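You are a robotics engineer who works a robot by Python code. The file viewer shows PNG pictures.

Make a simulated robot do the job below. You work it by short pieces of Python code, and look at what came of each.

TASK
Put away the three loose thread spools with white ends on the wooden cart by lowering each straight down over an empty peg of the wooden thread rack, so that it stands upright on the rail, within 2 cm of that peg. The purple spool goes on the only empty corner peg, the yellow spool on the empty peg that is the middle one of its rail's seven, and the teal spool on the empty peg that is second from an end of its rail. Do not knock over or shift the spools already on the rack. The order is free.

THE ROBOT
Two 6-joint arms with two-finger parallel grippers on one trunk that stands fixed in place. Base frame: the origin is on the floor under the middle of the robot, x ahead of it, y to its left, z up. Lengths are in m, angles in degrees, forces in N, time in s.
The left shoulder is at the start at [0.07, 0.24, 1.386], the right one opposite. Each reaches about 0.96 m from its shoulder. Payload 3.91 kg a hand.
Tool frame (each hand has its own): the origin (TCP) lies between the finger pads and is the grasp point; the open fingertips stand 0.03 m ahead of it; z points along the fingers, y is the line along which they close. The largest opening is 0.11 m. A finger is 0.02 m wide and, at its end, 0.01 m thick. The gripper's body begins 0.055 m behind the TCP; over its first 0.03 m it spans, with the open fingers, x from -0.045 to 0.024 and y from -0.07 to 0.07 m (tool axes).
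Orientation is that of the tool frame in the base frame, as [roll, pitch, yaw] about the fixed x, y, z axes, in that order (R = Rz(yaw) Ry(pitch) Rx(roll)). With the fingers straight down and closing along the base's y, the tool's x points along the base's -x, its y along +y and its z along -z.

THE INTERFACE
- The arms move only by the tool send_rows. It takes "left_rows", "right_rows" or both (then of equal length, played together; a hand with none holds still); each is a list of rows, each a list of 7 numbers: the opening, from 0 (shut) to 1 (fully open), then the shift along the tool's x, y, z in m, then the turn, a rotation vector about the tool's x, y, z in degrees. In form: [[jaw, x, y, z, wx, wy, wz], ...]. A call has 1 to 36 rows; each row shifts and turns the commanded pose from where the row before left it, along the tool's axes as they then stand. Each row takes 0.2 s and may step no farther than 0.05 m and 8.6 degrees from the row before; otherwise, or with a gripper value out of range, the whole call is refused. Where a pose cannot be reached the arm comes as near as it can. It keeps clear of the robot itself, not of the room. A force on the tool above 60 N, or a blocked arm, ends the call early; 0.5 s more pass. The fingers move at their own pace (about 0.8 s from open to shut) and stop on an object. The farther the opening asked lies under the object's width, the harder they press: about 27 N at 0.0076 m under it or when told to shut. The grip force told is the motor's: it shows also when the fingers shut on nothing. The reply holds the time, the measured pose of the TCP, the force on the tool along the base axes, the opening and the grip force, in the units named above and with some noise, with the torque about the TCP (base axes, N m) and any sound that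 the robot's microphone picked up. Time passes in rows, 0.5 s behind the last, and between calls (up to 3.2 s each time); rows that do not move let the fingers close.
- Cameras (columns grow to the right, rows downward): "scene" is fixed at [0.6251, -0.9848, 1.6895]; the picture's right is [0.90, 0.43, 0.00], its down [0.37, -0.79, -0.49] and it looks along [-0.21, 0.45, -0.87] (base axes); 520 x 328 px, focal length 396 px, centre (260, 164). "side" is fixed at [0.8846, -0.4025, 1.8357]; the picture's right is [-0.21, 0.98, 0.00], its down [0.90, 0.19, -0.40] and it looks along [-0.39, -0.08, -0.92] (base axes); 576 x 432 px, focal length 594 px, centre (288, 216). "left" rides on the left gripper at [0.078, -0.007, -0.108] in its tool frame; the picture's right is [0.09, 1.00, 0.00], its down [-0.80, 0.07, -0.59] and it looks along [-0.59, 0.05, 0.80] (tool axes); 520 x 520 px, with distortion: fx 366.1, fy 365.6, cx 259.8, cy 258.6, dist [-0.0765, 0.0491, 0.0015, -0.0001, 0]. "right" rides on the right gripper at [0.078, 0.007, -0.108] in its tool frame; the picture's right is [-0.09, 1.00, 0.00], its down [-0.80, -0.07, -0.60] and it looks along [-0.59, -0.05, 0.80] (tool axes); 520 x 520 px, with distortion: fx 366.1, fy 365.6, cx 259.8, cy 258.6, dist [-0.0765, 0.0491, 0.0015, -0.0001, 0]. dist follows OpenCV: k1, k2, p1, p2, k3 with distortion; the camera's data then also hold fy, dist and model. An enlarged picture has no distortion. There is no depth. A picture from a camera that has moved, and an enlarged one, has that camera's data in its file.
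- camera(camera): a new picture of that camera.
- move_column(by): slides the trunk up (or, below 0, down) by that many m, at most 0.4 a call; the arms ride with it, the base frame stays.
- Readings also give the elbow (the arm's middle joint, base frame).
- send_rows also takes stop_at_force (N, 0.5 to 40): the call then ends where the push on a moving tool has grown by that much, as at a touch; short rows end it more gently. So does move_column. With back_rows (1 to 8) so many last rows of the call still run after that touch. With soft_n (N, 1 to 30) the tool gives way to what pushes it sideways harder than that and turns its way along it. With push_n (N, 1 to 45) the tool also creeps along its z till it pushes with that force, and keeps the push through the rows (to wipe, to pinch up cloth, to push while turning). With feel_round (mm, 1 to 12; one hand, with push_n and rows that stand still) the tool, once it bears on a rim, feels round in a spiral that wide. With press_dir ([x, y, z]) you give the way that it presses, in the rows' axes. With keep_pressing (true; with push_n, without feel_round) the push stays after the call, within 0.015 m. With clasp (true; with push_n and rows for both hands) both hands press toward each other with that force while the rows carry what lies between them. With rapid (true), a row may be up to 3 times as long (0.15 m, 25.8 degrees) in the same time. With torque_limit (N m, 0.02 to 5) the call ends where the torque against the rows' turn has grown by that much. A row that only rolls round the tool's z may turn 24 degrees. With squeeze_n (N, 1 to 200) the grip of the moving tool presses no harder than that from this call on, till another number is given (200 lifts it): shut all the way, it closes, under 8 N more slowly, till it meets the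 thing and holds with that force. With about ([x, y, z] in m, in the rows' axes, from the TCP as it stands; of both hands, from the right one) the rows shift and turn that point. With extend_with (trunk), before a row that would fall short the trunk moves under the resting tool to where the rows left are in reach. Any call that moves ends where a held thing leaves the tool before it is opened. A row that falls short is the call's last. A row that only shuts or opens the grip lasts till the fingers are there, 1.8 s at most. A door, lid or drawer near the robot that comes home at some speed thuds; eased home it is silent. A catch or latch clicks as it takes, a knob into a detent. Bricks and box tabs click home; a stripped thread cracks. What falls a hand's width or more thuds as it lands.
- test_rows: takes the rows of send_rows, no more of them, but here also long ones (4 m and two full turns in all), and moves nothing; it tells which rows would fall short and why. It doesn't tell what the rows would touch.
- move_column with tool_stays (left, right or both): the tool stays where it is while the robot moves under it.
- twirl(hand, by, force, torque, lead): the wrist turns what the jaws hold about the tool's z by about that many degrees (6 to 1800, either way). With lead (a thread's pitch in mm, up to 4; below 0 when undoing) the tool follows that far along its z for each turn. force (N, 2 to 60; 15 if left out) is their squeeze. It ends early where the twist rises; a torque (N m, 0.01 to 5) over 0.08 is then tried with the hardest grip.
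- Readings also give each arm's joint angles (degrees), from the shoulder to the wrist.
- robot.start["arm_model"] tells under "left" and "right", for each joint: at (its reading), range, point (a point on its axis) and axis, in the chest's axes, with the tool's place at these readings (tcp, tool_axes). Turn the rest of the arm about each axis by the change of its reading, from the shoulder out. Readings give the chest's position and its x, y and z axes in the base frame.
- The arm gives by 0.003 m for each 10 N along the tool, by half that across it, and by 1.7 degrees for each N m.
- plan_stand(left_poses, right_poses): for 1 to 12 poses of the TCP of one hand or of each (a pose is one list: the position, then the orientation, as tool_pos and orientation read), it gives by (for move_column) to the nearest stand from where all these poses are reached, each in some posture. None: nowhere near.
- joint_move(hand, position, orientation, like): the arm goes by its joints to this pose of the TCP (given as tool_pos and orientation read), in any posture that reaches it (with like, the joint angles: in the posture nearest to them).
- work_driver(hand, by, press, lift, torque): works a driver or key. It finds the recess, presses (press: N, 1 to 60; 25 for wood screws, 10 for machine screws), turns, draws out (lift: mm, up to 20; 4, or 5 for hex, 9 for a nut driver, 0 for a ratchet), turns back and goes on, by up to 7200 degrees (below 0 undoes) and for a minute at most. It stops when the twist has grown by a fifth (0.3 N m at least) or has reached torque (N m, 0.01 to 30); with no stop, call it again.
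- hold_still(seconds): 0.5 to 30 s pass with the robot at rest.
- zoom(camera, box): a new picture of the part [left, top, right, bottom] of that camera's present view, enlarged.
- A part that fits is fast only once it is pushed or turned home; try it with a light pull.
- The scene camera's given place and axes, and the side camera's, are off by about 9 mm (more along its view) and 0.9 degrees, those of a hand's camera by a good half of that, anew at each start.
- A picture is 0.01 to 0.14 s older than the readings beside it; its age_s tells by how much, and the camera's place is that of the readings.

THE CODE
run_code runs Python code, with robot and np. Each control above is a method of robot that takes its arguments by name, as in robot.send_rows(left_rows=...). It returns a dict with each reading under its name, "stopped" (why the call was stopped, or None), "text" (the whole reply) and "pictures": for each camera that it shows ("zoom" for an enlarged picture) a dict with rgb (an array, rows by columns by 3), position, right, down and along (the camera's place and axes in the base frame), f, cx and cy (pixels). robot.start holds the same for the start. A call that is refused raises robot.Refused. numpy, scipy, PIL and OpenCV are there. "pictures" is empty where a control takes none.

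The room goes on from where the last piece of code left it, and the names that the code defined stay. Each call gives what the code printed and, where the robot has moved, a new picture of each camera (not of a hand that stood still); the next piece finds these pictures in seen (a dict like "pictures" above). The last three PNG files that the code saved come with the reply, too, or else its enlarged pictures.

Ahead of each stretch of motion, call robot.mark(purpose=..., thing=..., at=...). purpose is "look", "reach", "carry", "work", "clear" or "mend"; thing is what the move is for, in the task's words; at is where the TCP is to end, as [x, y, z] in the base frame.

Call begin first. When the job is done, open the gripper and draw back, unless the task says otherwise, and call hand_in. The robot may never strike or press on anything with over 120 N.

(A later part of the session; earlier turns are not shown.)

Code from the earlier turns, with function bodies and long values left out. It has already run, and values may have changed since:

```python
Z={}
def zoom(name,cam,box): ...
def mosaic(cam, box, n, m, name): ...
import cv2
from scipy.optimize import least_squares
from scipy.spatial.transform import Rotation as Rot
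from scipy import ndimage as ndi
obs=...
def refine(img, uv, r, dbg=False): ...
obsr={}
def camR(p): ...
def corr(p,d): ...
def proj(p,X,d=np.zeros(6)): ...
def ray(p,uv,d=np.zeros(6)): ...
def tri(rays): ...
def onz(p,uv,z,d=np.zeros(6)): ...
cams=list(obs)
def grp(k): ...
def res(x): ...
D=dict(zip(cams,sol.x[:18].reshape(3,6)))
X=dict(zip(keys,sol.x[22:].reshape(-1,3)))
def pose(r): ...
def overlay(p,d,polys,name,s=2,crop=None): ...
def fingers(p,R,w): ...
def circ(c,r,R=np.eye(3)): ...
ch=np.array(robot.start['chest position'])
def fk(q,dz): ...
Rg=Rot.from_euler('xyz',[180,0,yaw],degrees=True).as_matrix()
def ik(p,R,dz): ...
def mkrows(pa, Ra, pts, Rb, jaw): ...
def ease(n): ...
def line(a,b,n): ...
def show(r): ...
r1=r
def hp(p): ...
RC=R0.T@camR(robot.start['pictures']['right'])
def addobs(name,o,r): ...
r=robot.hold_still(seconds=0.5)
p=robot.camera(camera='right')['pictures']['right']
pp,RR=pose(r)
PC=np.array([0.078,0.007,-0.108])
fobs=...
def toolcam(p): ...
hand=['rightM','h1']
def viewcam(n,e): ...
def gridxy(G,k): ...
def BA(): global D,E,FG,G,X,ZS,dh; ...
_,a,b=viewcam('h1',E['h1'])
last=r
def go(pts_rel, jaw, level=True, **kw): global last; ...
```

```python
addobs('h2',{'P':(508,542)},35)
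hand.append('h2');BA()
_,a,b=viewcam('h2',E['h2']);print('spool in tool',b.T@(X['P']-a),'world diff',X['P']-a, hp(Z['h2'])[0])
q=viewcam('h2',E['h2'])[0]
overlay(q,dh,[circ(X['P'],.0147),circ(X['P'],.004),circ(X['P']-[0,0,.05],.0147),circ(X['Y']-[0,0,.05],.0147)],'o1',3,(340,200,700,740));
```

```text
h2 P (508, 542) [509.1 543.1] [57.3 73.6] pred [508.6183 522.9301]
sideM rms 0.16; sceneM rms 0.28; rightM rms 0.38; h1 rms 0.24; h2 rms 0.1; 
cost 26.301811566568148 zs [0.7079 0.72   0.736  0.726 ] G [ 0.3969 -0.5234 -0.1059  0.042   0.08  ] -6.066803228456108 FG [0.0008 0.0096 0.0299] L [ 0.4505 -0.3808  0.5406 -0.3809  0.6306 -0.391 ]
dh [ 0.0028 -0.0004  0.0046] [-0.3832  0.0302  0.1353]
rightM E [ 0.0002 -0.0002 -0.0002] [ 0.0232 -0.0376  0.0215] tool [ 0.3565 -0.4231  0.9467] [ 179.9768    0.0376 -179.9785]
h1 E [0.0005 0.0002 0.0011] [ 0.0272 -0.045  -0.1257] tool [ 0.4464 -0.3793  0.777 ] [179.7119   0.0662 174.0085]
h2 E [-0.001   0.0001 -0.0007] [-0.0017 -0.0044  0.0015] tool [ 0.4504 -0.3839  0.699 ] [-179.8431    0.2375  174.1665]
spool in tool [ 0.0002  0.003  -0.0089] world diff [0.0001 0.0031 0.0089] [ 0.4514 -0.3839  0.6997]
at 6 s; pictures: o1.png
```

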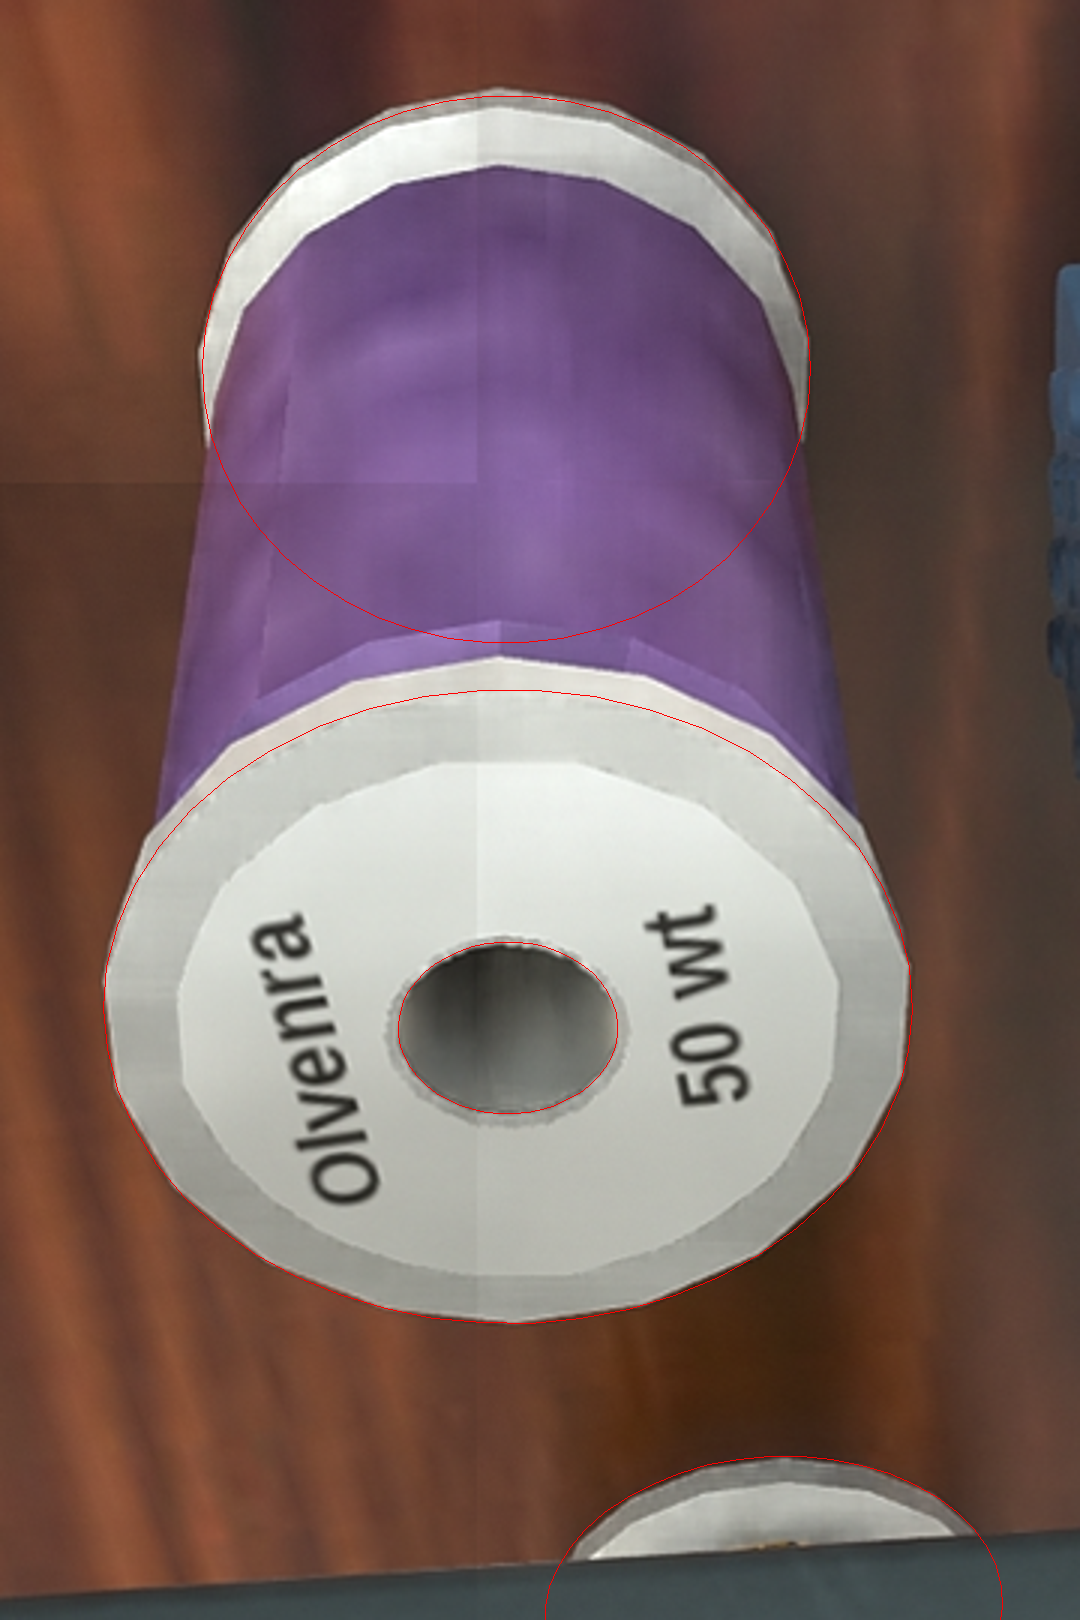

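```python
cp=np.array([0.448+0.0043,-0.3824-0.0015,0.697])   # commanded place, summed
def goc(pts,jaw,Rb=None,**kw):
    global last,cp
    p,R=pose(last)
    rows=mkrows(cp,Rg,[np.array(q,float) for q in pts],Rg if Rb is None else Rb,jaw)
    last=robot.send_rows(right_rows=rows,**kw);show(last)
    print('  moved',pose(last)[0]-p,'asked',np.array(pts[-1])-cp,'read-cmd',pose(last)[0]-pts[-1]);cp=np.array(pts[-1],float)
    if 'sound' in last['text']:print(last['text'])
    return last
def arc(a,b,ztop,n,up=0.35,down=0.3,h0=0.2,h1=0.9):
    # rise first, travel, sink last; blended
    sm=lambda s:0.5-0.5*np.cos(np.pi*np.clip(s,0,1))
    out=[]
    for s in np.arange(1,n+1)/n:
        xy=a[:2]+(b[:2]-a[:2])*sm((s-h0)/(h1-h0))
        z=a[2]+(ztop-a[2])*sm(s/up)+(b[2]-ztop)*sm((s-1+down)/down)
        out.append(np.r_[xy,z])
    return out
t=cp+[0.0003,0.003,0]
goc([t,t,t],[0.4,0,0],squeeze_n=18)
mosaic('right',[100,120,420,350],2,2,'g1');
if 0.024<last['right_gripper_width']<0.032 and last['right_gripper_force']>8:
    robot.mark(purpose='carry',thing='purple spool',at=[0.3969,-0.5234,0.728])
    goc(arc(cp,np.r_[X['p00'][:2]+[0.0008,0],0.782],0.788,11,up=0.5,h0=0.25,h1=1.0),0)
    mosaic('right',[0,0,520,350],3,4,'h3');
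```

```text
t 8.1 stop None pos [0.4506, -0.38, 0.6978] ori [-179.6, -0.1, 174.0] F [0.9, -0.3, 0.5] T [0.01, -0.01, -0.02] w 0.0283 gf 15.9 chest [0.0046, -0.0003, 1.2848]
  moved [-0.0011  0.0032 -0.0016] asked [0.0003 0.003  0.    ] read-cmd [-0.002   0.0009  0.0008]
g1 (876, 1018, 3) 1110.85 508.48767605633805 512.59970657277
t 10.9 stop None pos [0.3965, -0.5218, 0.7849] ori [-179.6, -0.1, 174.1] F [0.1, 0.4, -0.5] T [-0.01, -0.01, 0.01] w 0.0276 gf 14.0 chest [0.0046, -0.0009, 1.2847]
  moved [-0.0541 -0.1418  0.0871] asked [-0.0549 -0.1425  0.085 ] read-cmd [-0.0012  0.0016  0.0029]
h3 (1387, 1985, 3) 1354.35 991.6701227580122 1002.486545944328
at 11 s; pictures: scene, right, side, g1.png, h3.png
```

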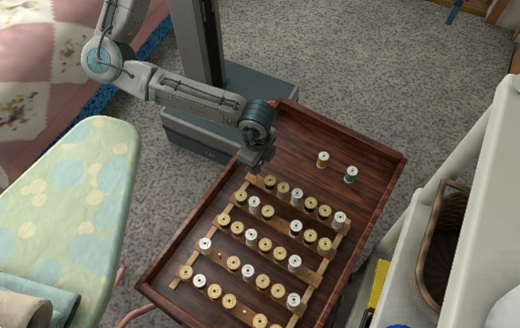

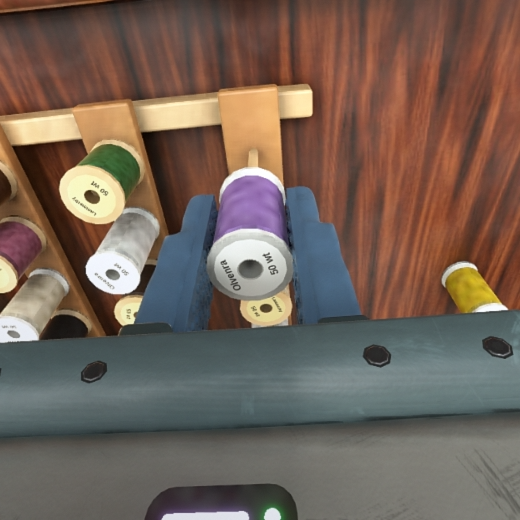

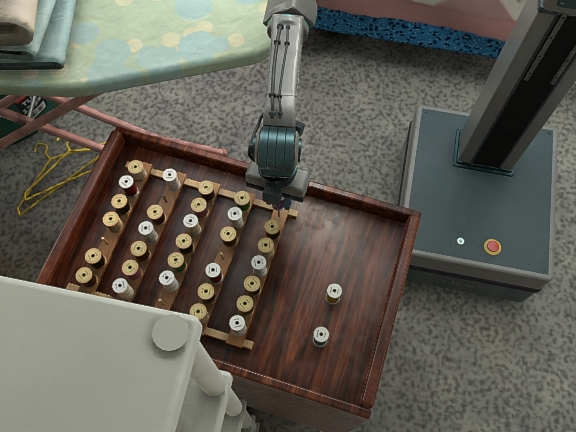

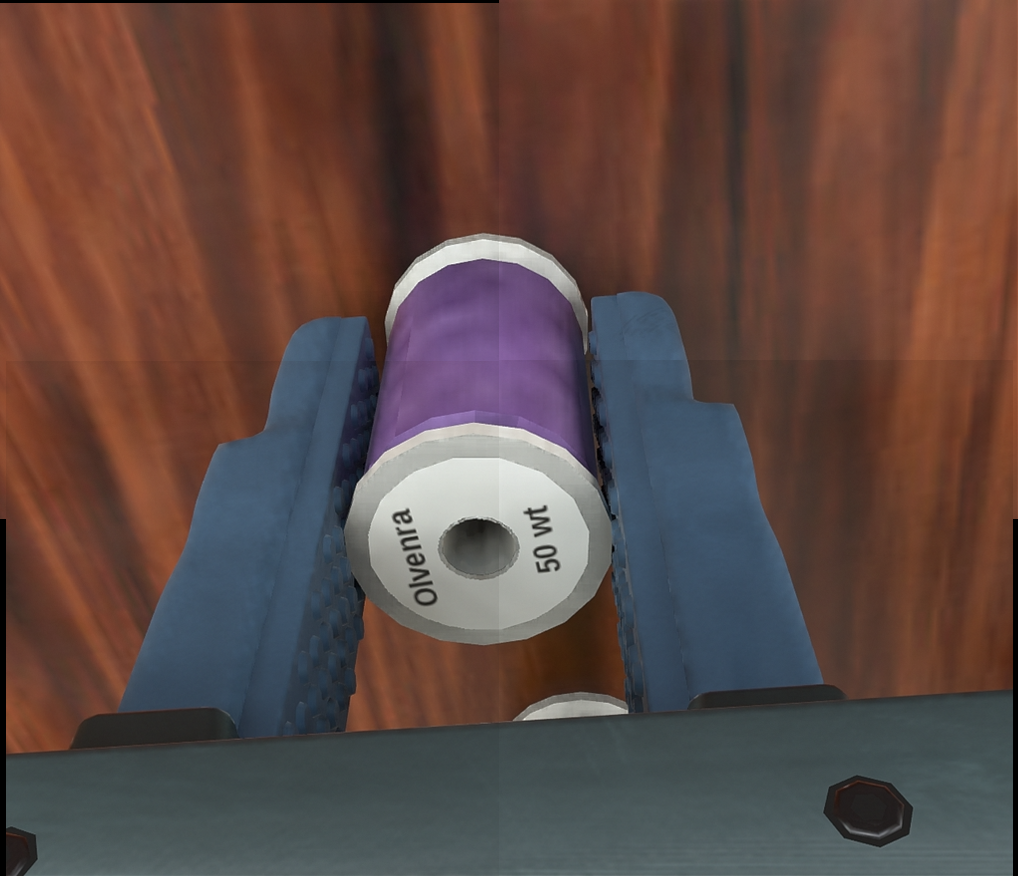

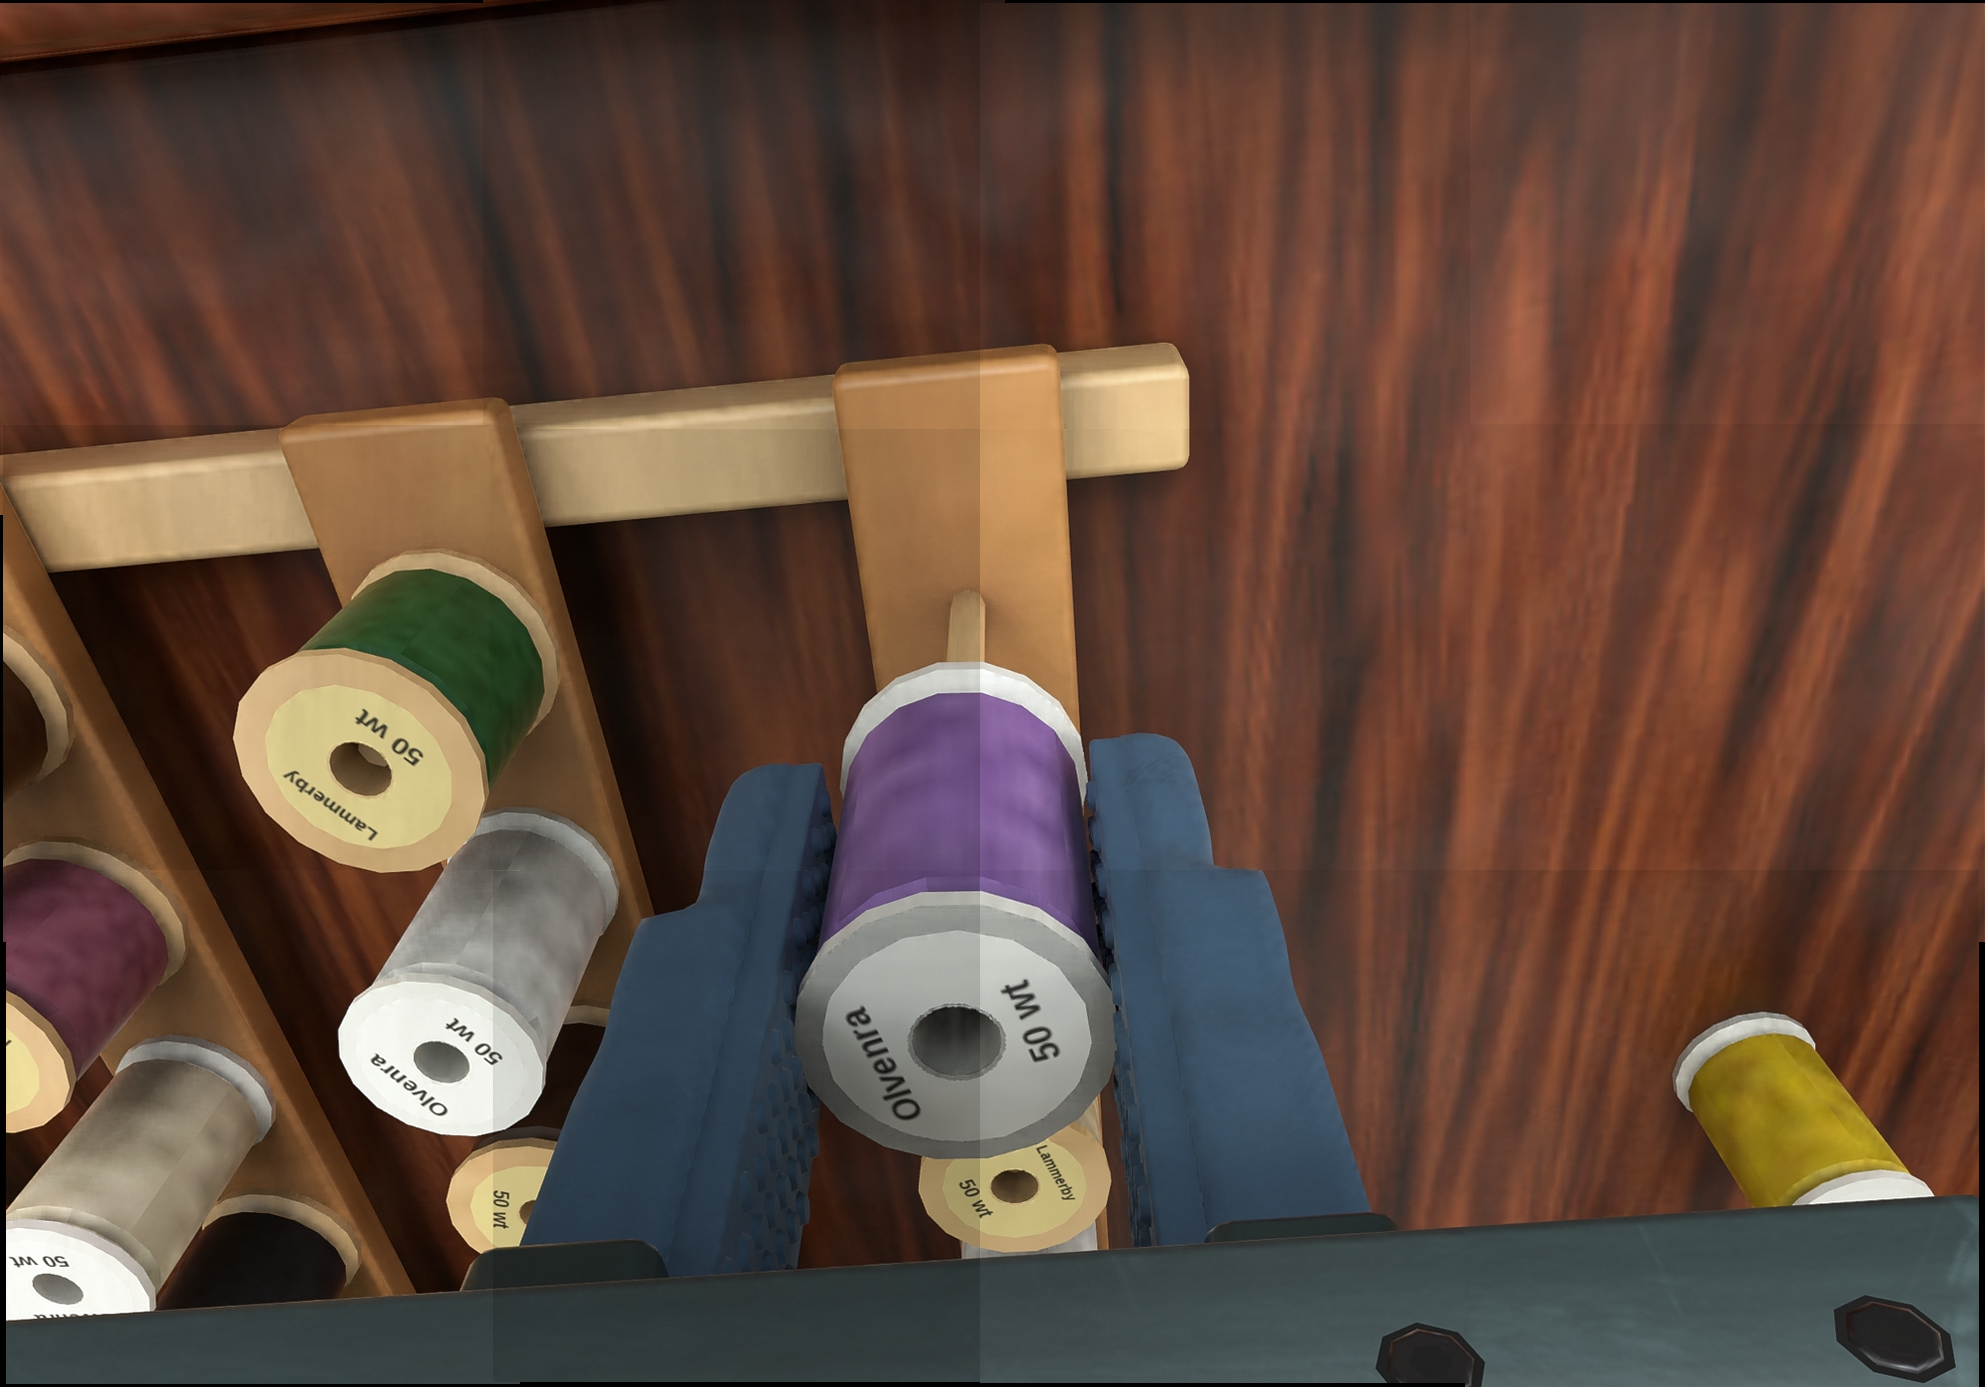

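```python
addobs('h3',{'s10':(360,769),'s11':(441,1061),'s22':(58,1290),'s02':(1015,1186)},{'s10':29,'s11':25,'s22':21,'s02':21})
hand.append('h3');BA()
RS=0.0148;HS=0.05
def spoolmodel(x):
    # tool frame; x: top centre, tilt about x,y
    R=Rot.from_rotvec([x[3],x[4],0]).as_matrix();top=x[:3];bot=top+R@[0,0,HS]
    def ring(c,r,a):
        a=np.radians(a);n=np.c_[np.cos(a),np.sin(a),0*a]@R.T;return c+r*n,c+(r+0.0005)*n
    parts=[ring(top,RS-0.0002,np.linspace(110,250,40)),ring(bot,RS,np.linspace(-70,70,40)),ring(top+R@[0,0,.0018],RS,np.linspace(-55,55,30)),ring(top,0.012,np.linspace(0,355,60))]
    return np.vstack([p[0] for p in parts]),np.vstack([p[1] for p in parts]),top,bot,R
def fitspool(n,x0,v=True):
    p=toolcam(Z[n]);img=p['rgb'].astype(float);x=np.array(x0,float)
    for w in (12,7,4,3):
        w=w*p['f']/1200
        A,B,*_=spoolmodel(x);a=proj(p,A,dh);nn=proj(p,B,dh)-a;nn/=np.linalg.norm(nn,axis=1)[:,None]
        ts=np.arange(-w-3,w+3,0.2);Q=a[:,None]+ts[None,:,None]*nn[:,None]
        g=sum(ndi.gaussian_filter1d(ndi.map_coordinates(img[...,c],[Q[...,1],Q[...,0]],order=1),5,axis=1,order=1)**2 for c in range(3))
        g[:,np.abs(ts)>w]=0
        q=a+ts[g.argmax(1)][:,None]*nn
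        f=lambda x:((proj(p,spoolmodel(x)[0],dh)-q)*nn).sum(1)
        s=least_squares(f,x,loss='cauchy',f_scale=1.5,x_scale=[.001]*3+[.02]*2);x=s.x
    _,_,top,bot,R=spoolmodel(x)
    if v:print(n,'top',top,'bot',bot,'tilt',np.degrees(x[3:]),'med res',np.median(np.abs(s.fun)),[round(float(np.median(u)),2) for u in np.split(s.fun,[40,80,110])])
    return x,top,bot,R
_,a,b=viewcam('h2',E['h2']);print('known h2',b.T@(X['P']-a),b.T@(X['P']-[0,0,HS]-a))
fitspool('h2',[0.0002,.003,-.0089,0,0]);fitspool('g1',[0,0,-.0095,0,0])
def held(n,peg,x0):
    x,top,bot,R=fitspool(n,x0);q,a,b=viewcam(n,E[n])
    print('top-peg',a+b@top-X[peg],'bot-peg',a+b@bot-X[peg])
    u=proj(q,a+b@bot,dh).astype(int);s=q['f']/1354
    overlay(q,dh,[circ(a+b@top,RS,b@R),circ(a+b@top,.012,b@R),circ(a+b@top,.004,b@R),circ(a+b@bot,RS,b@R),circ(X[peg]-[0,0,.034],.0025),circ(X[peg],.0025)],'o1',2,(u[0]-int(200*s),u[1]-int(220*s),u[0]+int(200*s),u[1]+int(420*s)))
    return x,a+b@bot-X[peg]
xs,e=held('h3','p00',[0,0,-.0095,0,0])
```

```text
h3 s10 (360, 769) [361.1 768.2] [50.9 66.2] pred [368.3569 771.3331]
h3 s11 (441, 1061) [ 440.  1062.2] [41.6 58.3] pred [ 447.3295 1061.7211]
h3 s22 (58, 1290) [  57.5 1287.4] [33.5 49.3] pred [  65.4361 1286.6047]
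h3 s02 (1015, 1186) [1014.1 1185.9] [33.5 47.6] pred [1015.4258 1185.5564]
sideM rms 0.16; sceneM rms 0.28; rightM rms 0.4; h1 rms 0.26; h2 rms 0.1; h3 rms 0.45; 
cost 28.44379753876421 zs [0.7086 0.7207 0.7368 0.7267] G [ 0.3964 -0.5233 -0.1065  0.042   0.08  ] -6.100555596139045 FG [0.0008 0.0096 0.0298] L [ 0.4501 -0.3809  0.5401 -0.3811  0.63   -0.3912]
dh [ 0.0029 -0.0004  0.0047] [-0.4066 -0.0079  0.1393]
h1 E [0.0002 0.0001 0.0015] [ 0.0138 -0.0468 -0.1461] tool [ 0.4461 -0.3794  0.7774] [179.7251   0.0693 173.9881]
h2 E [-0.0009 -0.0001 -0.0006] [-0.0005 -0.0047  0.0015] tool [ 0.4505 -0.384   0.6991] [-179.8443    0.2376  174.1665]
h3 E [ 0.0006  0.0002 -0.0006] [-0.0021 -0.0161  0.003 ] tool [ 0.397  -0.5224  0.7843] [-179.6127   -0.0306  174.101 ]
known h2 [ 0.0007  0.0031 -0.0095] [0.0009 0.0032 0.0405]
h2 top [-0.      0.003  -0.0087] bot [0.0004 0.0031 0.0413] tilt [-0.1158  0.4723] med res 0.5843459535120247 [0.59, 0.15, -0.22, -0.23]
g1 top [ 0.0002 -0.0003 -0.0092] bot [0.0004 0.     0.0408] tilt [-0.401   0.2563] med res 0.5977610824942653 [0.59, 0.07, -0.32, -0.32]
h3 top [ 0.0001 -0.0002 -0.0086] bot [ 0.0003 -0.0002  0.0414] tilt [-0.0213  0.2439] med res 0.7825422307137603 [0.69, 0.19, -0.32, -0.65]
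top-peg [0.0005 0.0008 0.0722] bot-peg [0.0002 0.0005 0.0222]
at 11 s; pictures: o1.png
```

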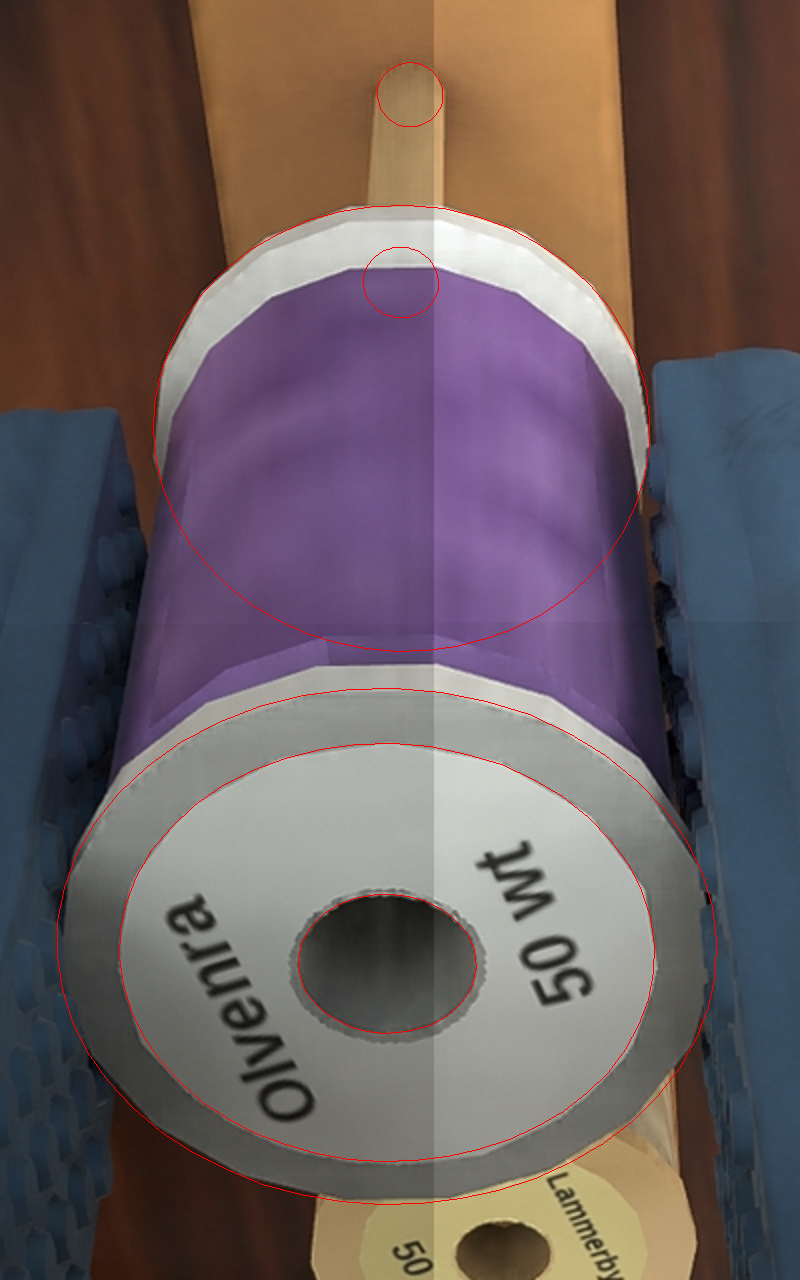

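```python
def autoobs(n,ks):
    q=viewcam(n,np.zeros(6))[0];obsr[n]={}
    for k in ks:
        u=proj(q,X[k],dh);rr=np.linalg.norm(proj(q,circ(X[k],.004),dh)-u,axis=1).mean()
        H,W=Z[n]['rgb'].shape[:2]
        if not(rr<u[0]<W-rr and rr<u[1]<H-rr):continue
        v,ab=refine(Z[n]['rgb'],u,rr);v,ab=refine(Z[n]['rgb'],v,rr)
        exp=cv2.fitEllipse(proj(q,circ(X[k],.004),dh).astype(np.float32))[1]
        ok=np.all(np.abs(np.array(ab)/exp-1)<0.08) and np.hypot(*(u-v))<0.8*rr
        print(n,k,np.round(u),np.round(v,1),np.round(np.array(ab)/exp,2),ok)
        if ok:obsr[n][k]=v
    if obsr[n]:hand.append(n);BA()
goc(line(cp,cp+[0,0,-0.017],4),0)
mosaic('right',[0,0,520,350],3,4,'h4');autoobs('h4',['s10','s11','s21','s20'])
xs,e=held('h4','p00',xs)
```

```text
t 12.0 stop None pos [0.3961, -0.5231, 0.7681] ori [-179.6, -0.1, 174.1] F [0.1, 0.6, 0.0] T [-0.04, 0.0, 0.0] w 0.0276 gf 14.2 chest [0.0044, -0.0011, 1.2847]
  moved [-0.0004 -0.0013 -0.0168] asked [ 0.     0.    -0.017] read-cmd [-0.0016  0.0003  0.0031]
h4 (1387, 1985, 3) 1354.35 991.6701227580122 1002.486545944328
h4 s10 [324. 841.] [319.5 834.8] [1.03 0.99] True
h4 s11 [ 413. 1150.] [ 407.7 1143.1] [1.03 0.99] True
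sideM rms 0.16; sceneM rms 0.28; rightM rms 0.4; h1 rms 0.26; h2 rms 0.11; h3 rms 0.47; h4 rms 0.3; 
cost 29.442852306865362 zs [0.708  0.7201 0.7362 0.7261] G [ 0.3965 -0.5236 -0.107   0.042   0.0801] -6.132006523335369 FG [0.0008 0.0096 0.0299] L [ 0.4503 -0.381   0.5404 -0.3812  0.6304 -0.3914]
dh [ 0.0029 -0.0004  0.0047] [-0.3937 -0.0165  0.1385]
h2 E [-0.0011 -0.0001 -0.0008] [-0.0005 -0.005   0.0017] tool [ 0.4503 -0.3841  0.699 ] [-179.8443    0.2379  174.1667]
h3 E [ 0.0005 -0.0001 -0.0009] [ 0.004  -0.0111 -0.0251] tool [ 0.3969 -0.5227  0.784 ] [-179.6182   -0.0362  174.0729]
h4 E [0.0003 0.0005 0.0004] [-0.0218  0.0018  0.07  ] tool [ 0.3963 -0.5238  0.7669] [-179.5854   -0.1182  174.1957]
h4 top [ 0.0001 -0.0002 -0.0086] bot [ 0.0003 -0.0002  0.0414] tilt [-0.0089  0.2506] med res 0.7914900132533353 [0.62, 0.17, -0.29, -0.6]
top-peg [-0.0003 -0.0003  0.0554] bot-peg [-0.0006 -0.0006  0.0054]
at 12 s; pictures: scene, right, side, h4.png, o1.png
```

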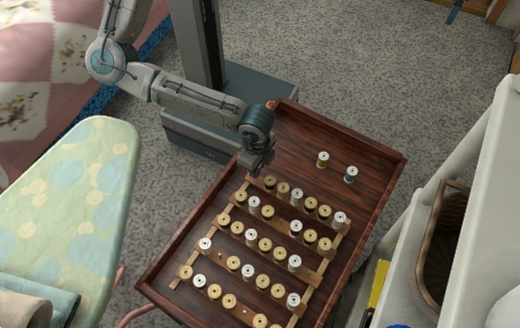

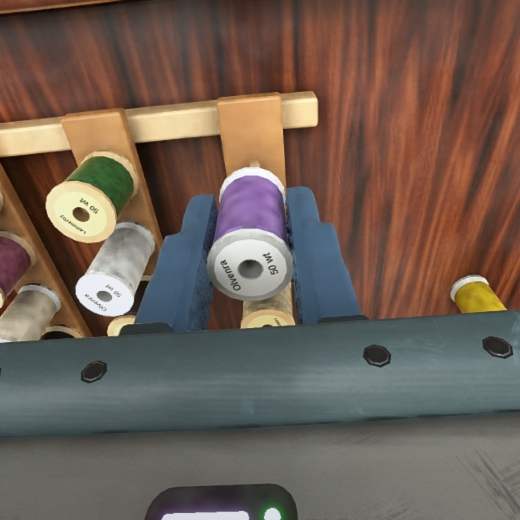

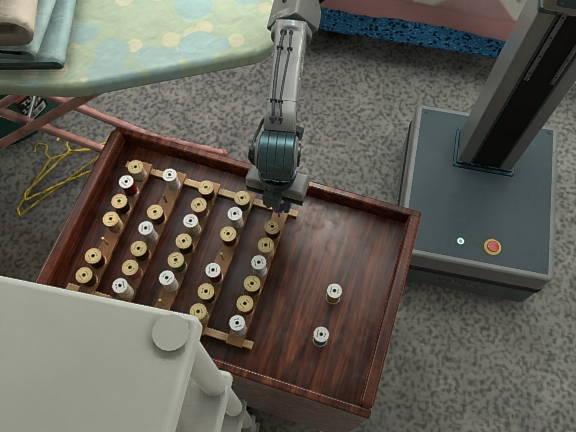

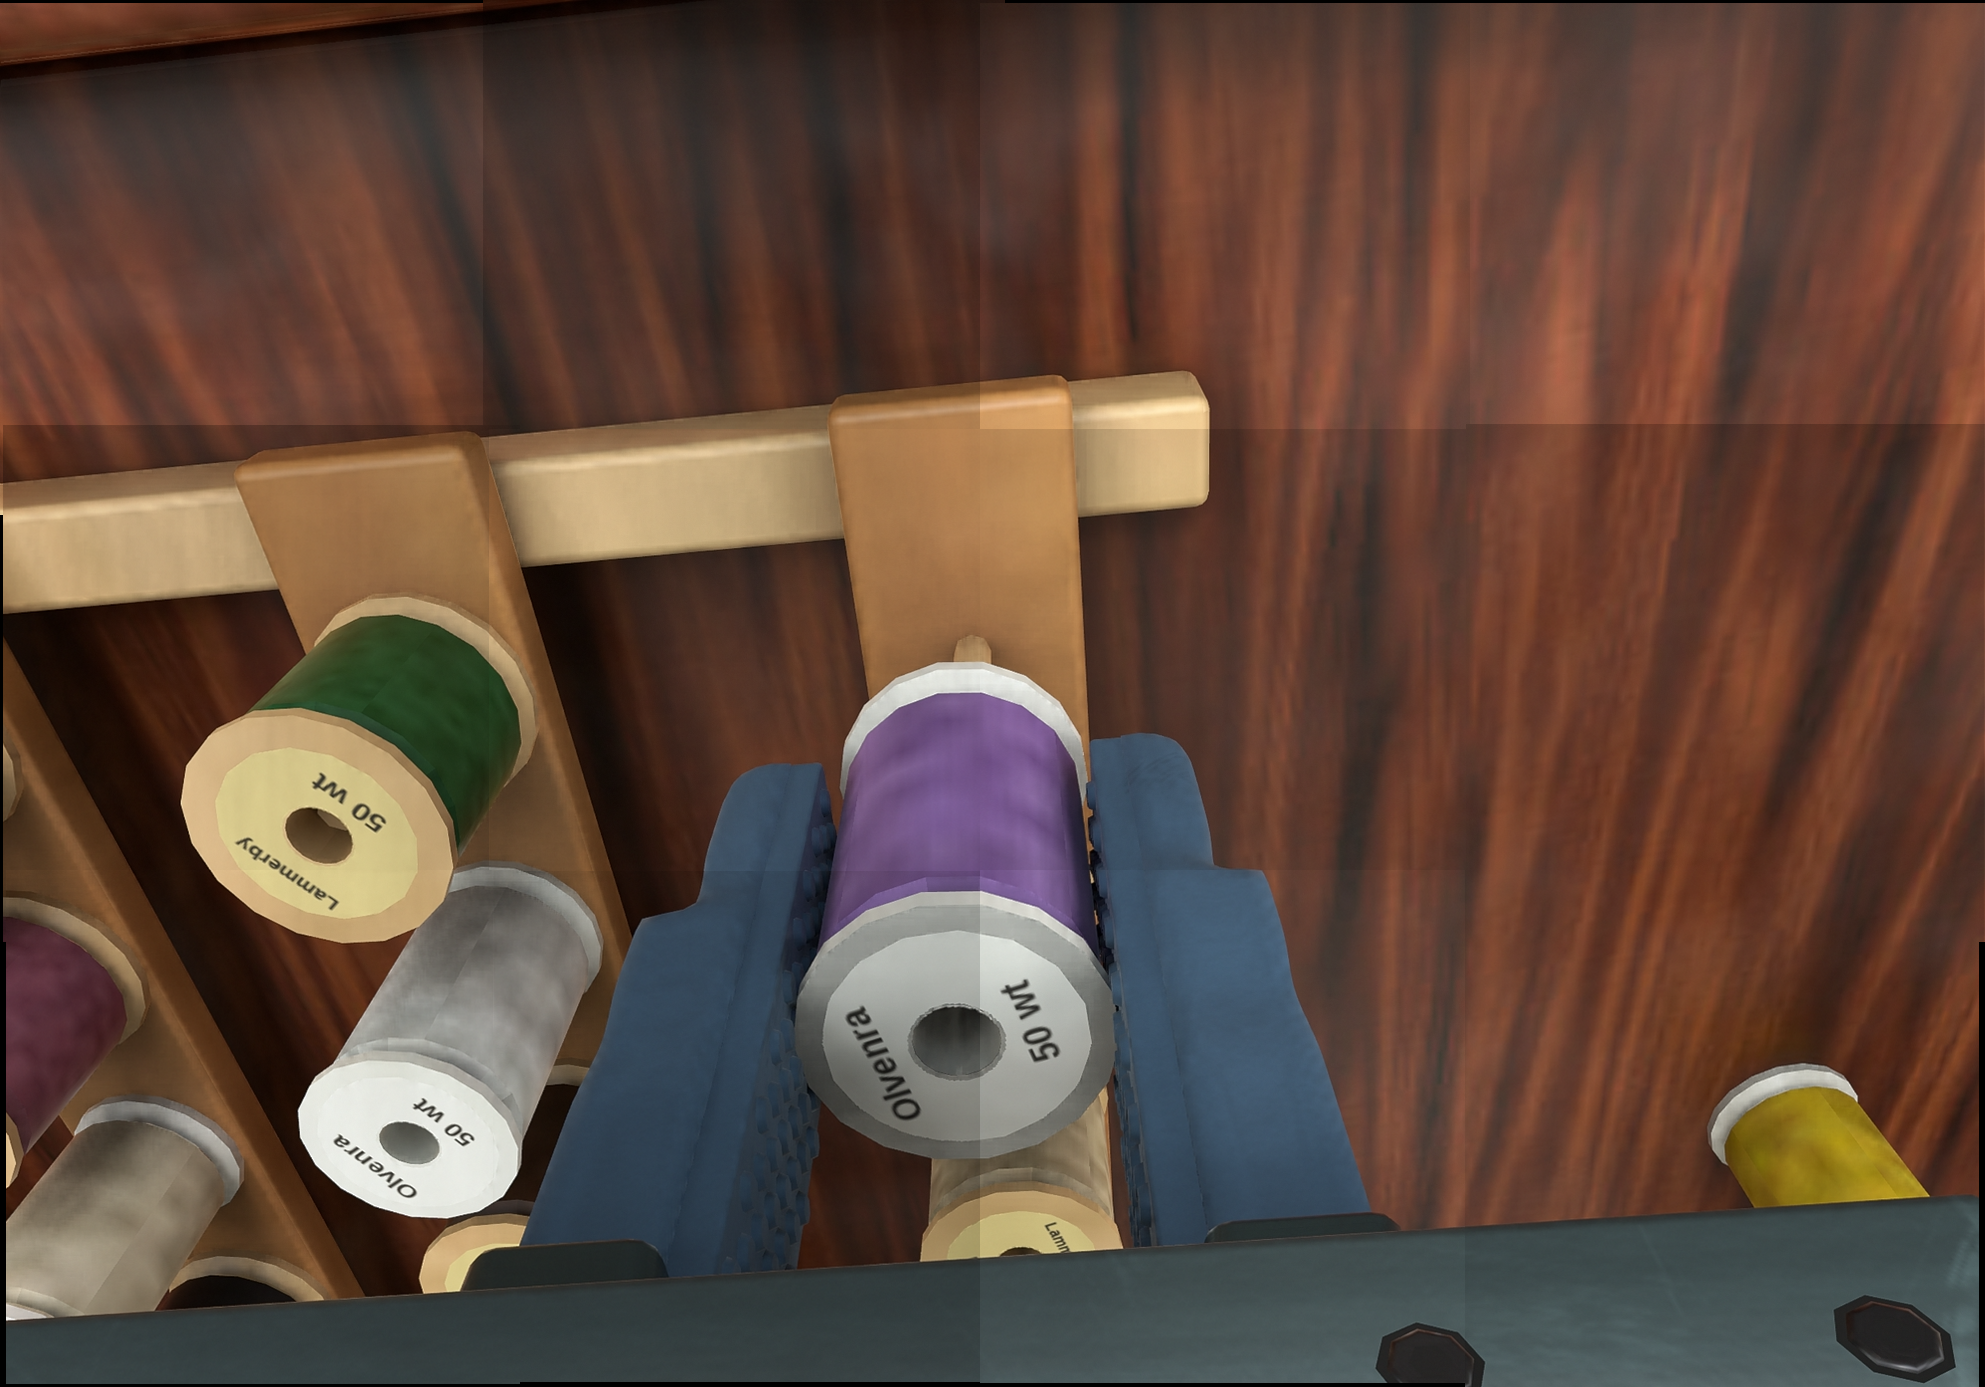

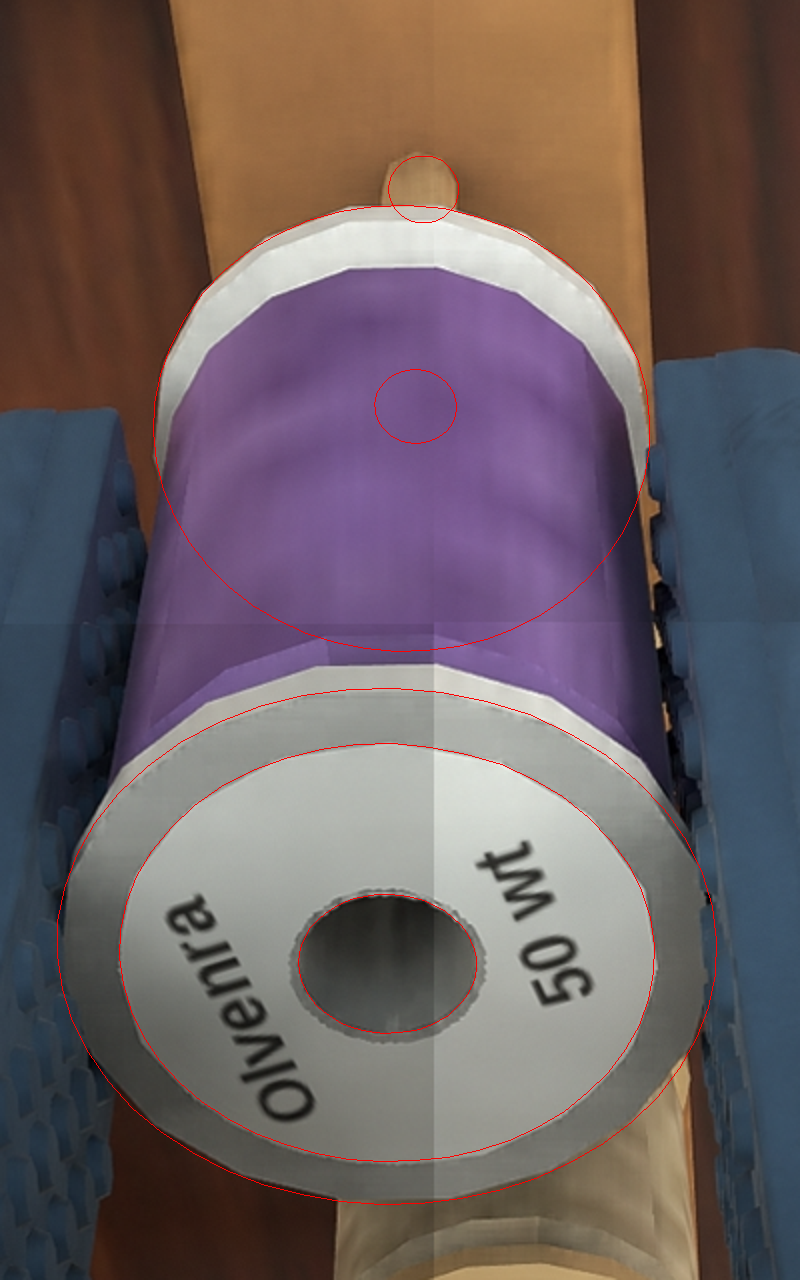

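```python
def insert(e,extra=0.002):
    global cp
    off=pose(last)[0]-cp
    d=e[2]+0.034+extra
    t=cp-[e[0],e[1],0]
    zs=[0.003]+list(np.linspace(0.006,d-0.006,7))+[d-0.004,d-0.002,d]
    goc([t-[0,0,z] for z in zs],0,stop_at_force=4)
    if last['stopped']: cp=pose(last)[0]-off
    print(last['text'])
insert(e)
mosaic('right',[0,0,520,350],2,3,'h5');zoom('sceneZ','scene',[220,140,300,200]);zoom('sideZ','side',[235,165,335,245]);
```

```text
t 14.5 stop None pos [0.3975, -0.5212, 0.7259] ori [-179.6, -0.2, 174.0] F [-1.7, -1.4, -0.6] T [-0.01, 0.04, 0.0] w 0.0276 gf 13.6 chest [0.0044, -0.001, 1.2847]
  moved [ 0.0014  0.0019 -0.0422] asked [ 0.0006  0.0006 -0.0414] read-cmd [-0.0008  0.0016  0.0023]
t: 14.5
left_tool_pos: [0.7245, 0.239, 0.8478]
left_orientation: [179.8, -0.2, 180.0]
left_contact_force: [-0.2, -0.1, 0.2]
left_ft_torque: [0.0, 0.01, 0.01]
left_gripper_width: 0.1103
left_gripper_force: 0.0
left_joint angles: [42.9, 0.0, 0.0, 56.7, -0.1, -99.6, 0.0]
left_elbow: [0.3644, 0.2381, 1.0002]
right_tool_pos: [0.3975, -0.5212, 0.7259]
right_orientation: [-179.6, -0.2, 174.0]
right_contact_force: [-1.7, -1.4, -0.6]
right_ft_torque: [-0.01, 0.04, 0.0]
right_gripper_width: 0.0276
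right_gripper_force: 13.6
right_joint angles: [-9.2, 42.0, 0.0, 92.0, 41.3, -82.4, 7.4]
right_elbow: [0.0443, -0.5143, 0.9838]
right joints allow a turn about the tool's z of: [160.0, -180.0]
trunk travel left (down, up): [-0.781, 0.159]
chest position: [0.0044, -0.001, 1.2847]
chest axes: [[1.0, -0.0001, -0.0026], [0.0001, 1.0, 0.0013], [0.0026, -0.0013, 1.0]]
h5 (1014, 1495, 3) 1014.95 746.8632762206596 742.8829851187543
sceneZ {'position': array([ 0.6251, -0.9848,  1.6895]), 'right': array([0.9032, 0.4292, 0.    ]), 'down': array([ 0.3731, -0.7851, -0.4944]), 'along': array([-0.2122,  0.4465, -0.8692]), 'f': 2162.9, 'cx': 260.0, 'cy': 131.2, 'age_s': 0.038, 'rgb': (328, 520, 3)}
sideZ {'position': array([ 0.8846, -0.4025,  1.8357]), 'right': array([-0.206 ,  0.9786,  0.    ]), 'down': array([ 0.8959,  0.1886, -0.4023]), 'along': array([-0.3937, -0.0829, -0.9155]), 'f': 3204.7, 'cx': 304.2, 'cy': 275.4, 'age_s': 0.043, 'rgb': (432, 576, 3)}
at 15 s; pictures: scene, right, side, h5.png, sceneZ.png, sideZ.png
```

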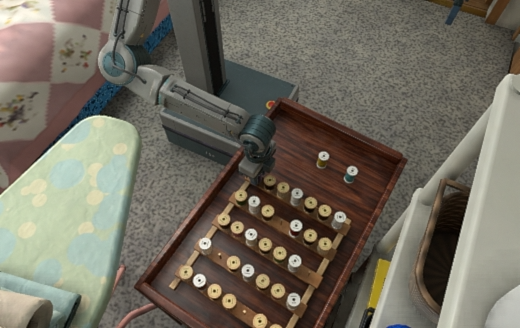

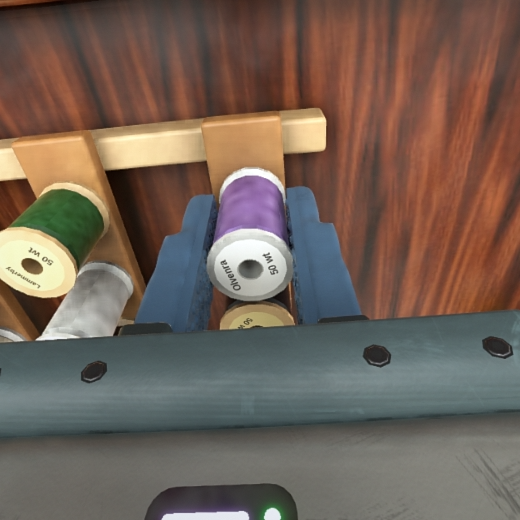

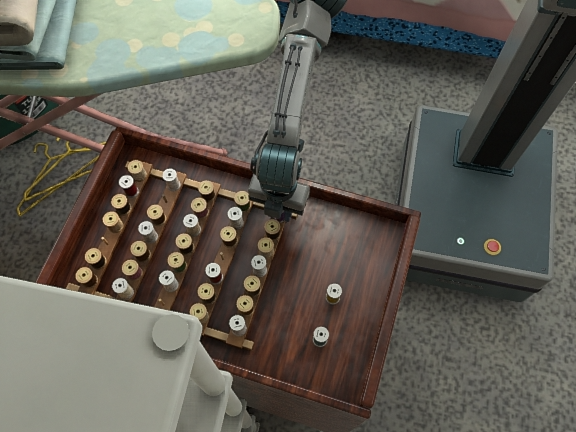

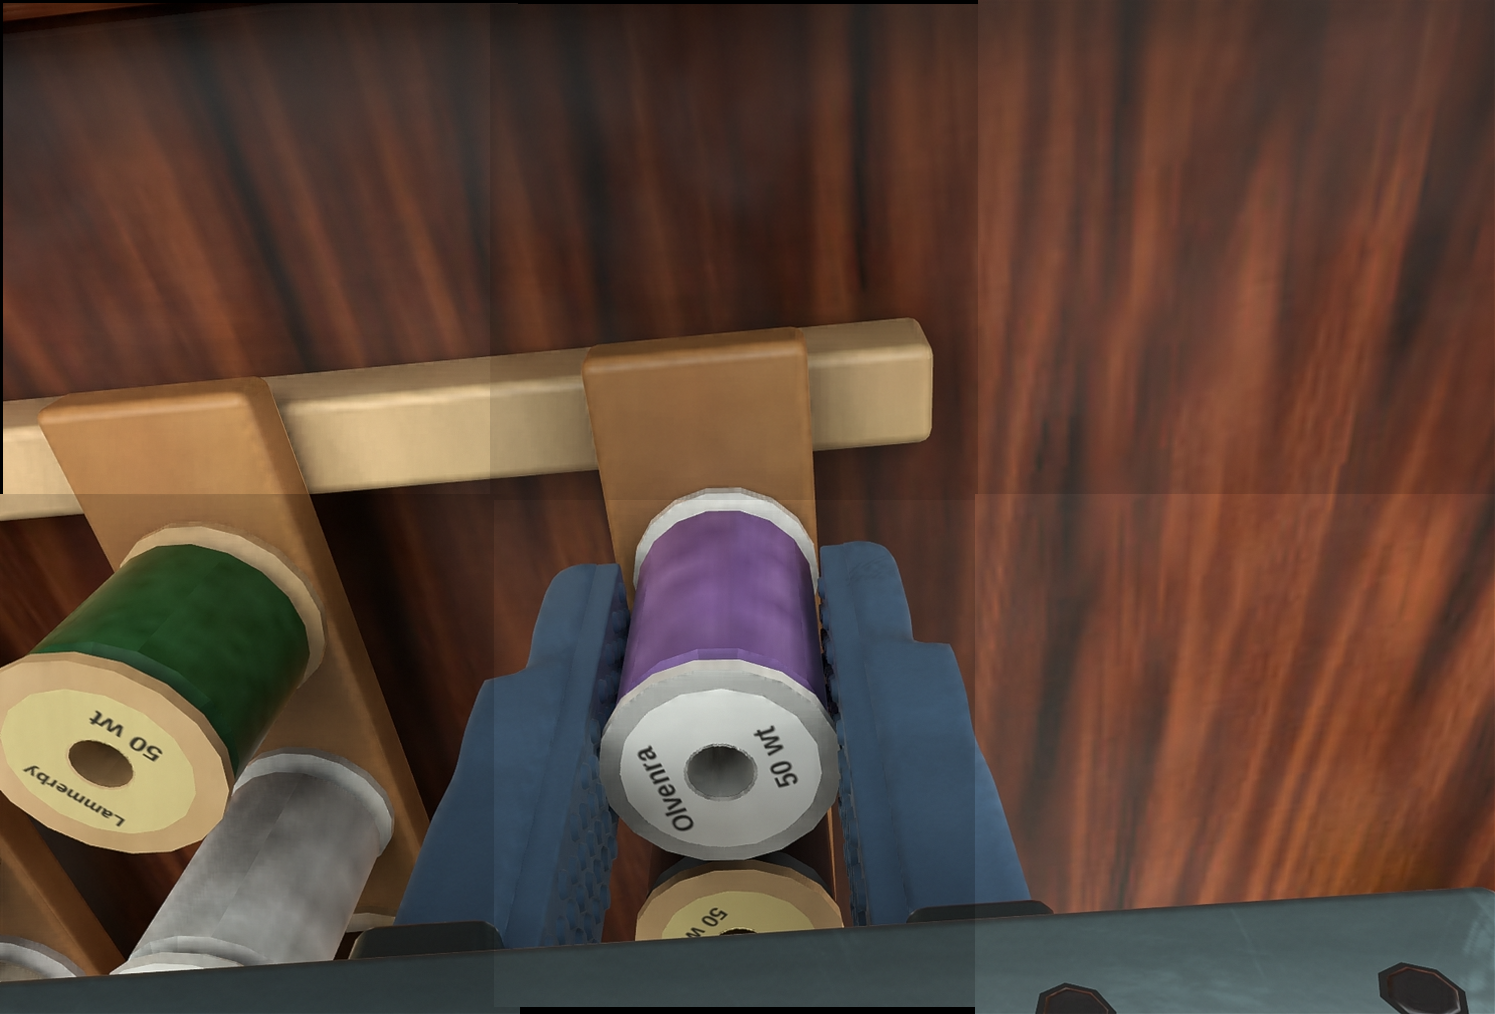

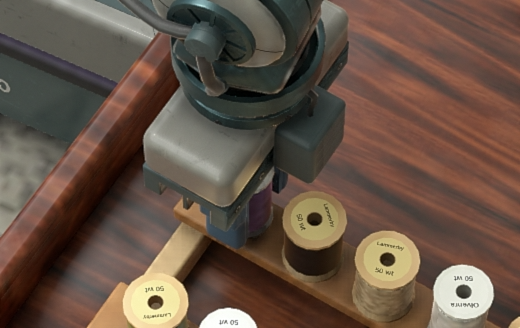

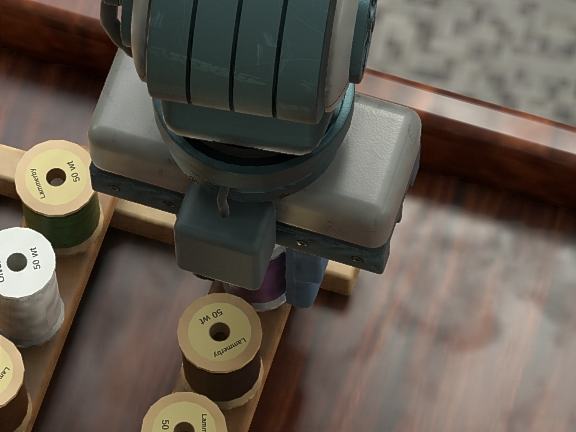

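```python
autoobs('h5',['s10']);xs5,e5=held('h5','p00',xs)
```

```text
h5 s10 [104. 765.] [100.3 763.4] [0.96 0.99] True
sideM rms 0.16; sceneM rms 0.28; rightM rms 0.4; h1 rms 0.26; h2 rms 0.12; h3 rms 0.47; h4 rms 0.3; h5 rms 0.04; 
cost 29.57141108400281 zs [0.7079 0.7201 0.7362 0.7261] G [ 0.3964 -0.5237 -0.1072  0.042   0.0801] -6.140597338140609 FG [0.0008 0.0096 0.0299] L [ 0.4503 -0.381   0.5403 -0.3813  0.6304 -0.3914]
dh [ 0.0029 -0.0004  0.0047] [-0.39   -0.0222  0.1405]
h3 E [ 0.0004 -0.0001 -0.0009] [ 0.0047 -0.0104 -0.0305] tool [ 0.3968 -0.5227  0.784 ] [-179.6188   -0.037   174.0675]
h4 E [0.0002 0.0004 0.0004] [-0.0224  0.003   0.0647] tool [ 0.3962 -0.5238  0.7669] [-179.5846   -0.1194  174.1904]
h5 E [ 0.0003  0.0002 -0.    ] [ 0.0006 -0.0001  0.013 ] tool [ 0.3979 -0.5222  0.7263] [-179.551    -0.1737  174.1386]
h5 top [ 0.0001 -0.0002 -0.0086] bot [ 0.0003 -0.0002  0.0414] tilt [-0.0289  0.2283] med res 0.5030122434545037 [0.49, 0.14, -0.26, -0.31]
top-peg [0.0014 0.0014 0.0148] bot-peg [ 0.001   0.0011 -0.0352]
at 15 s; pictures: o1.png
```

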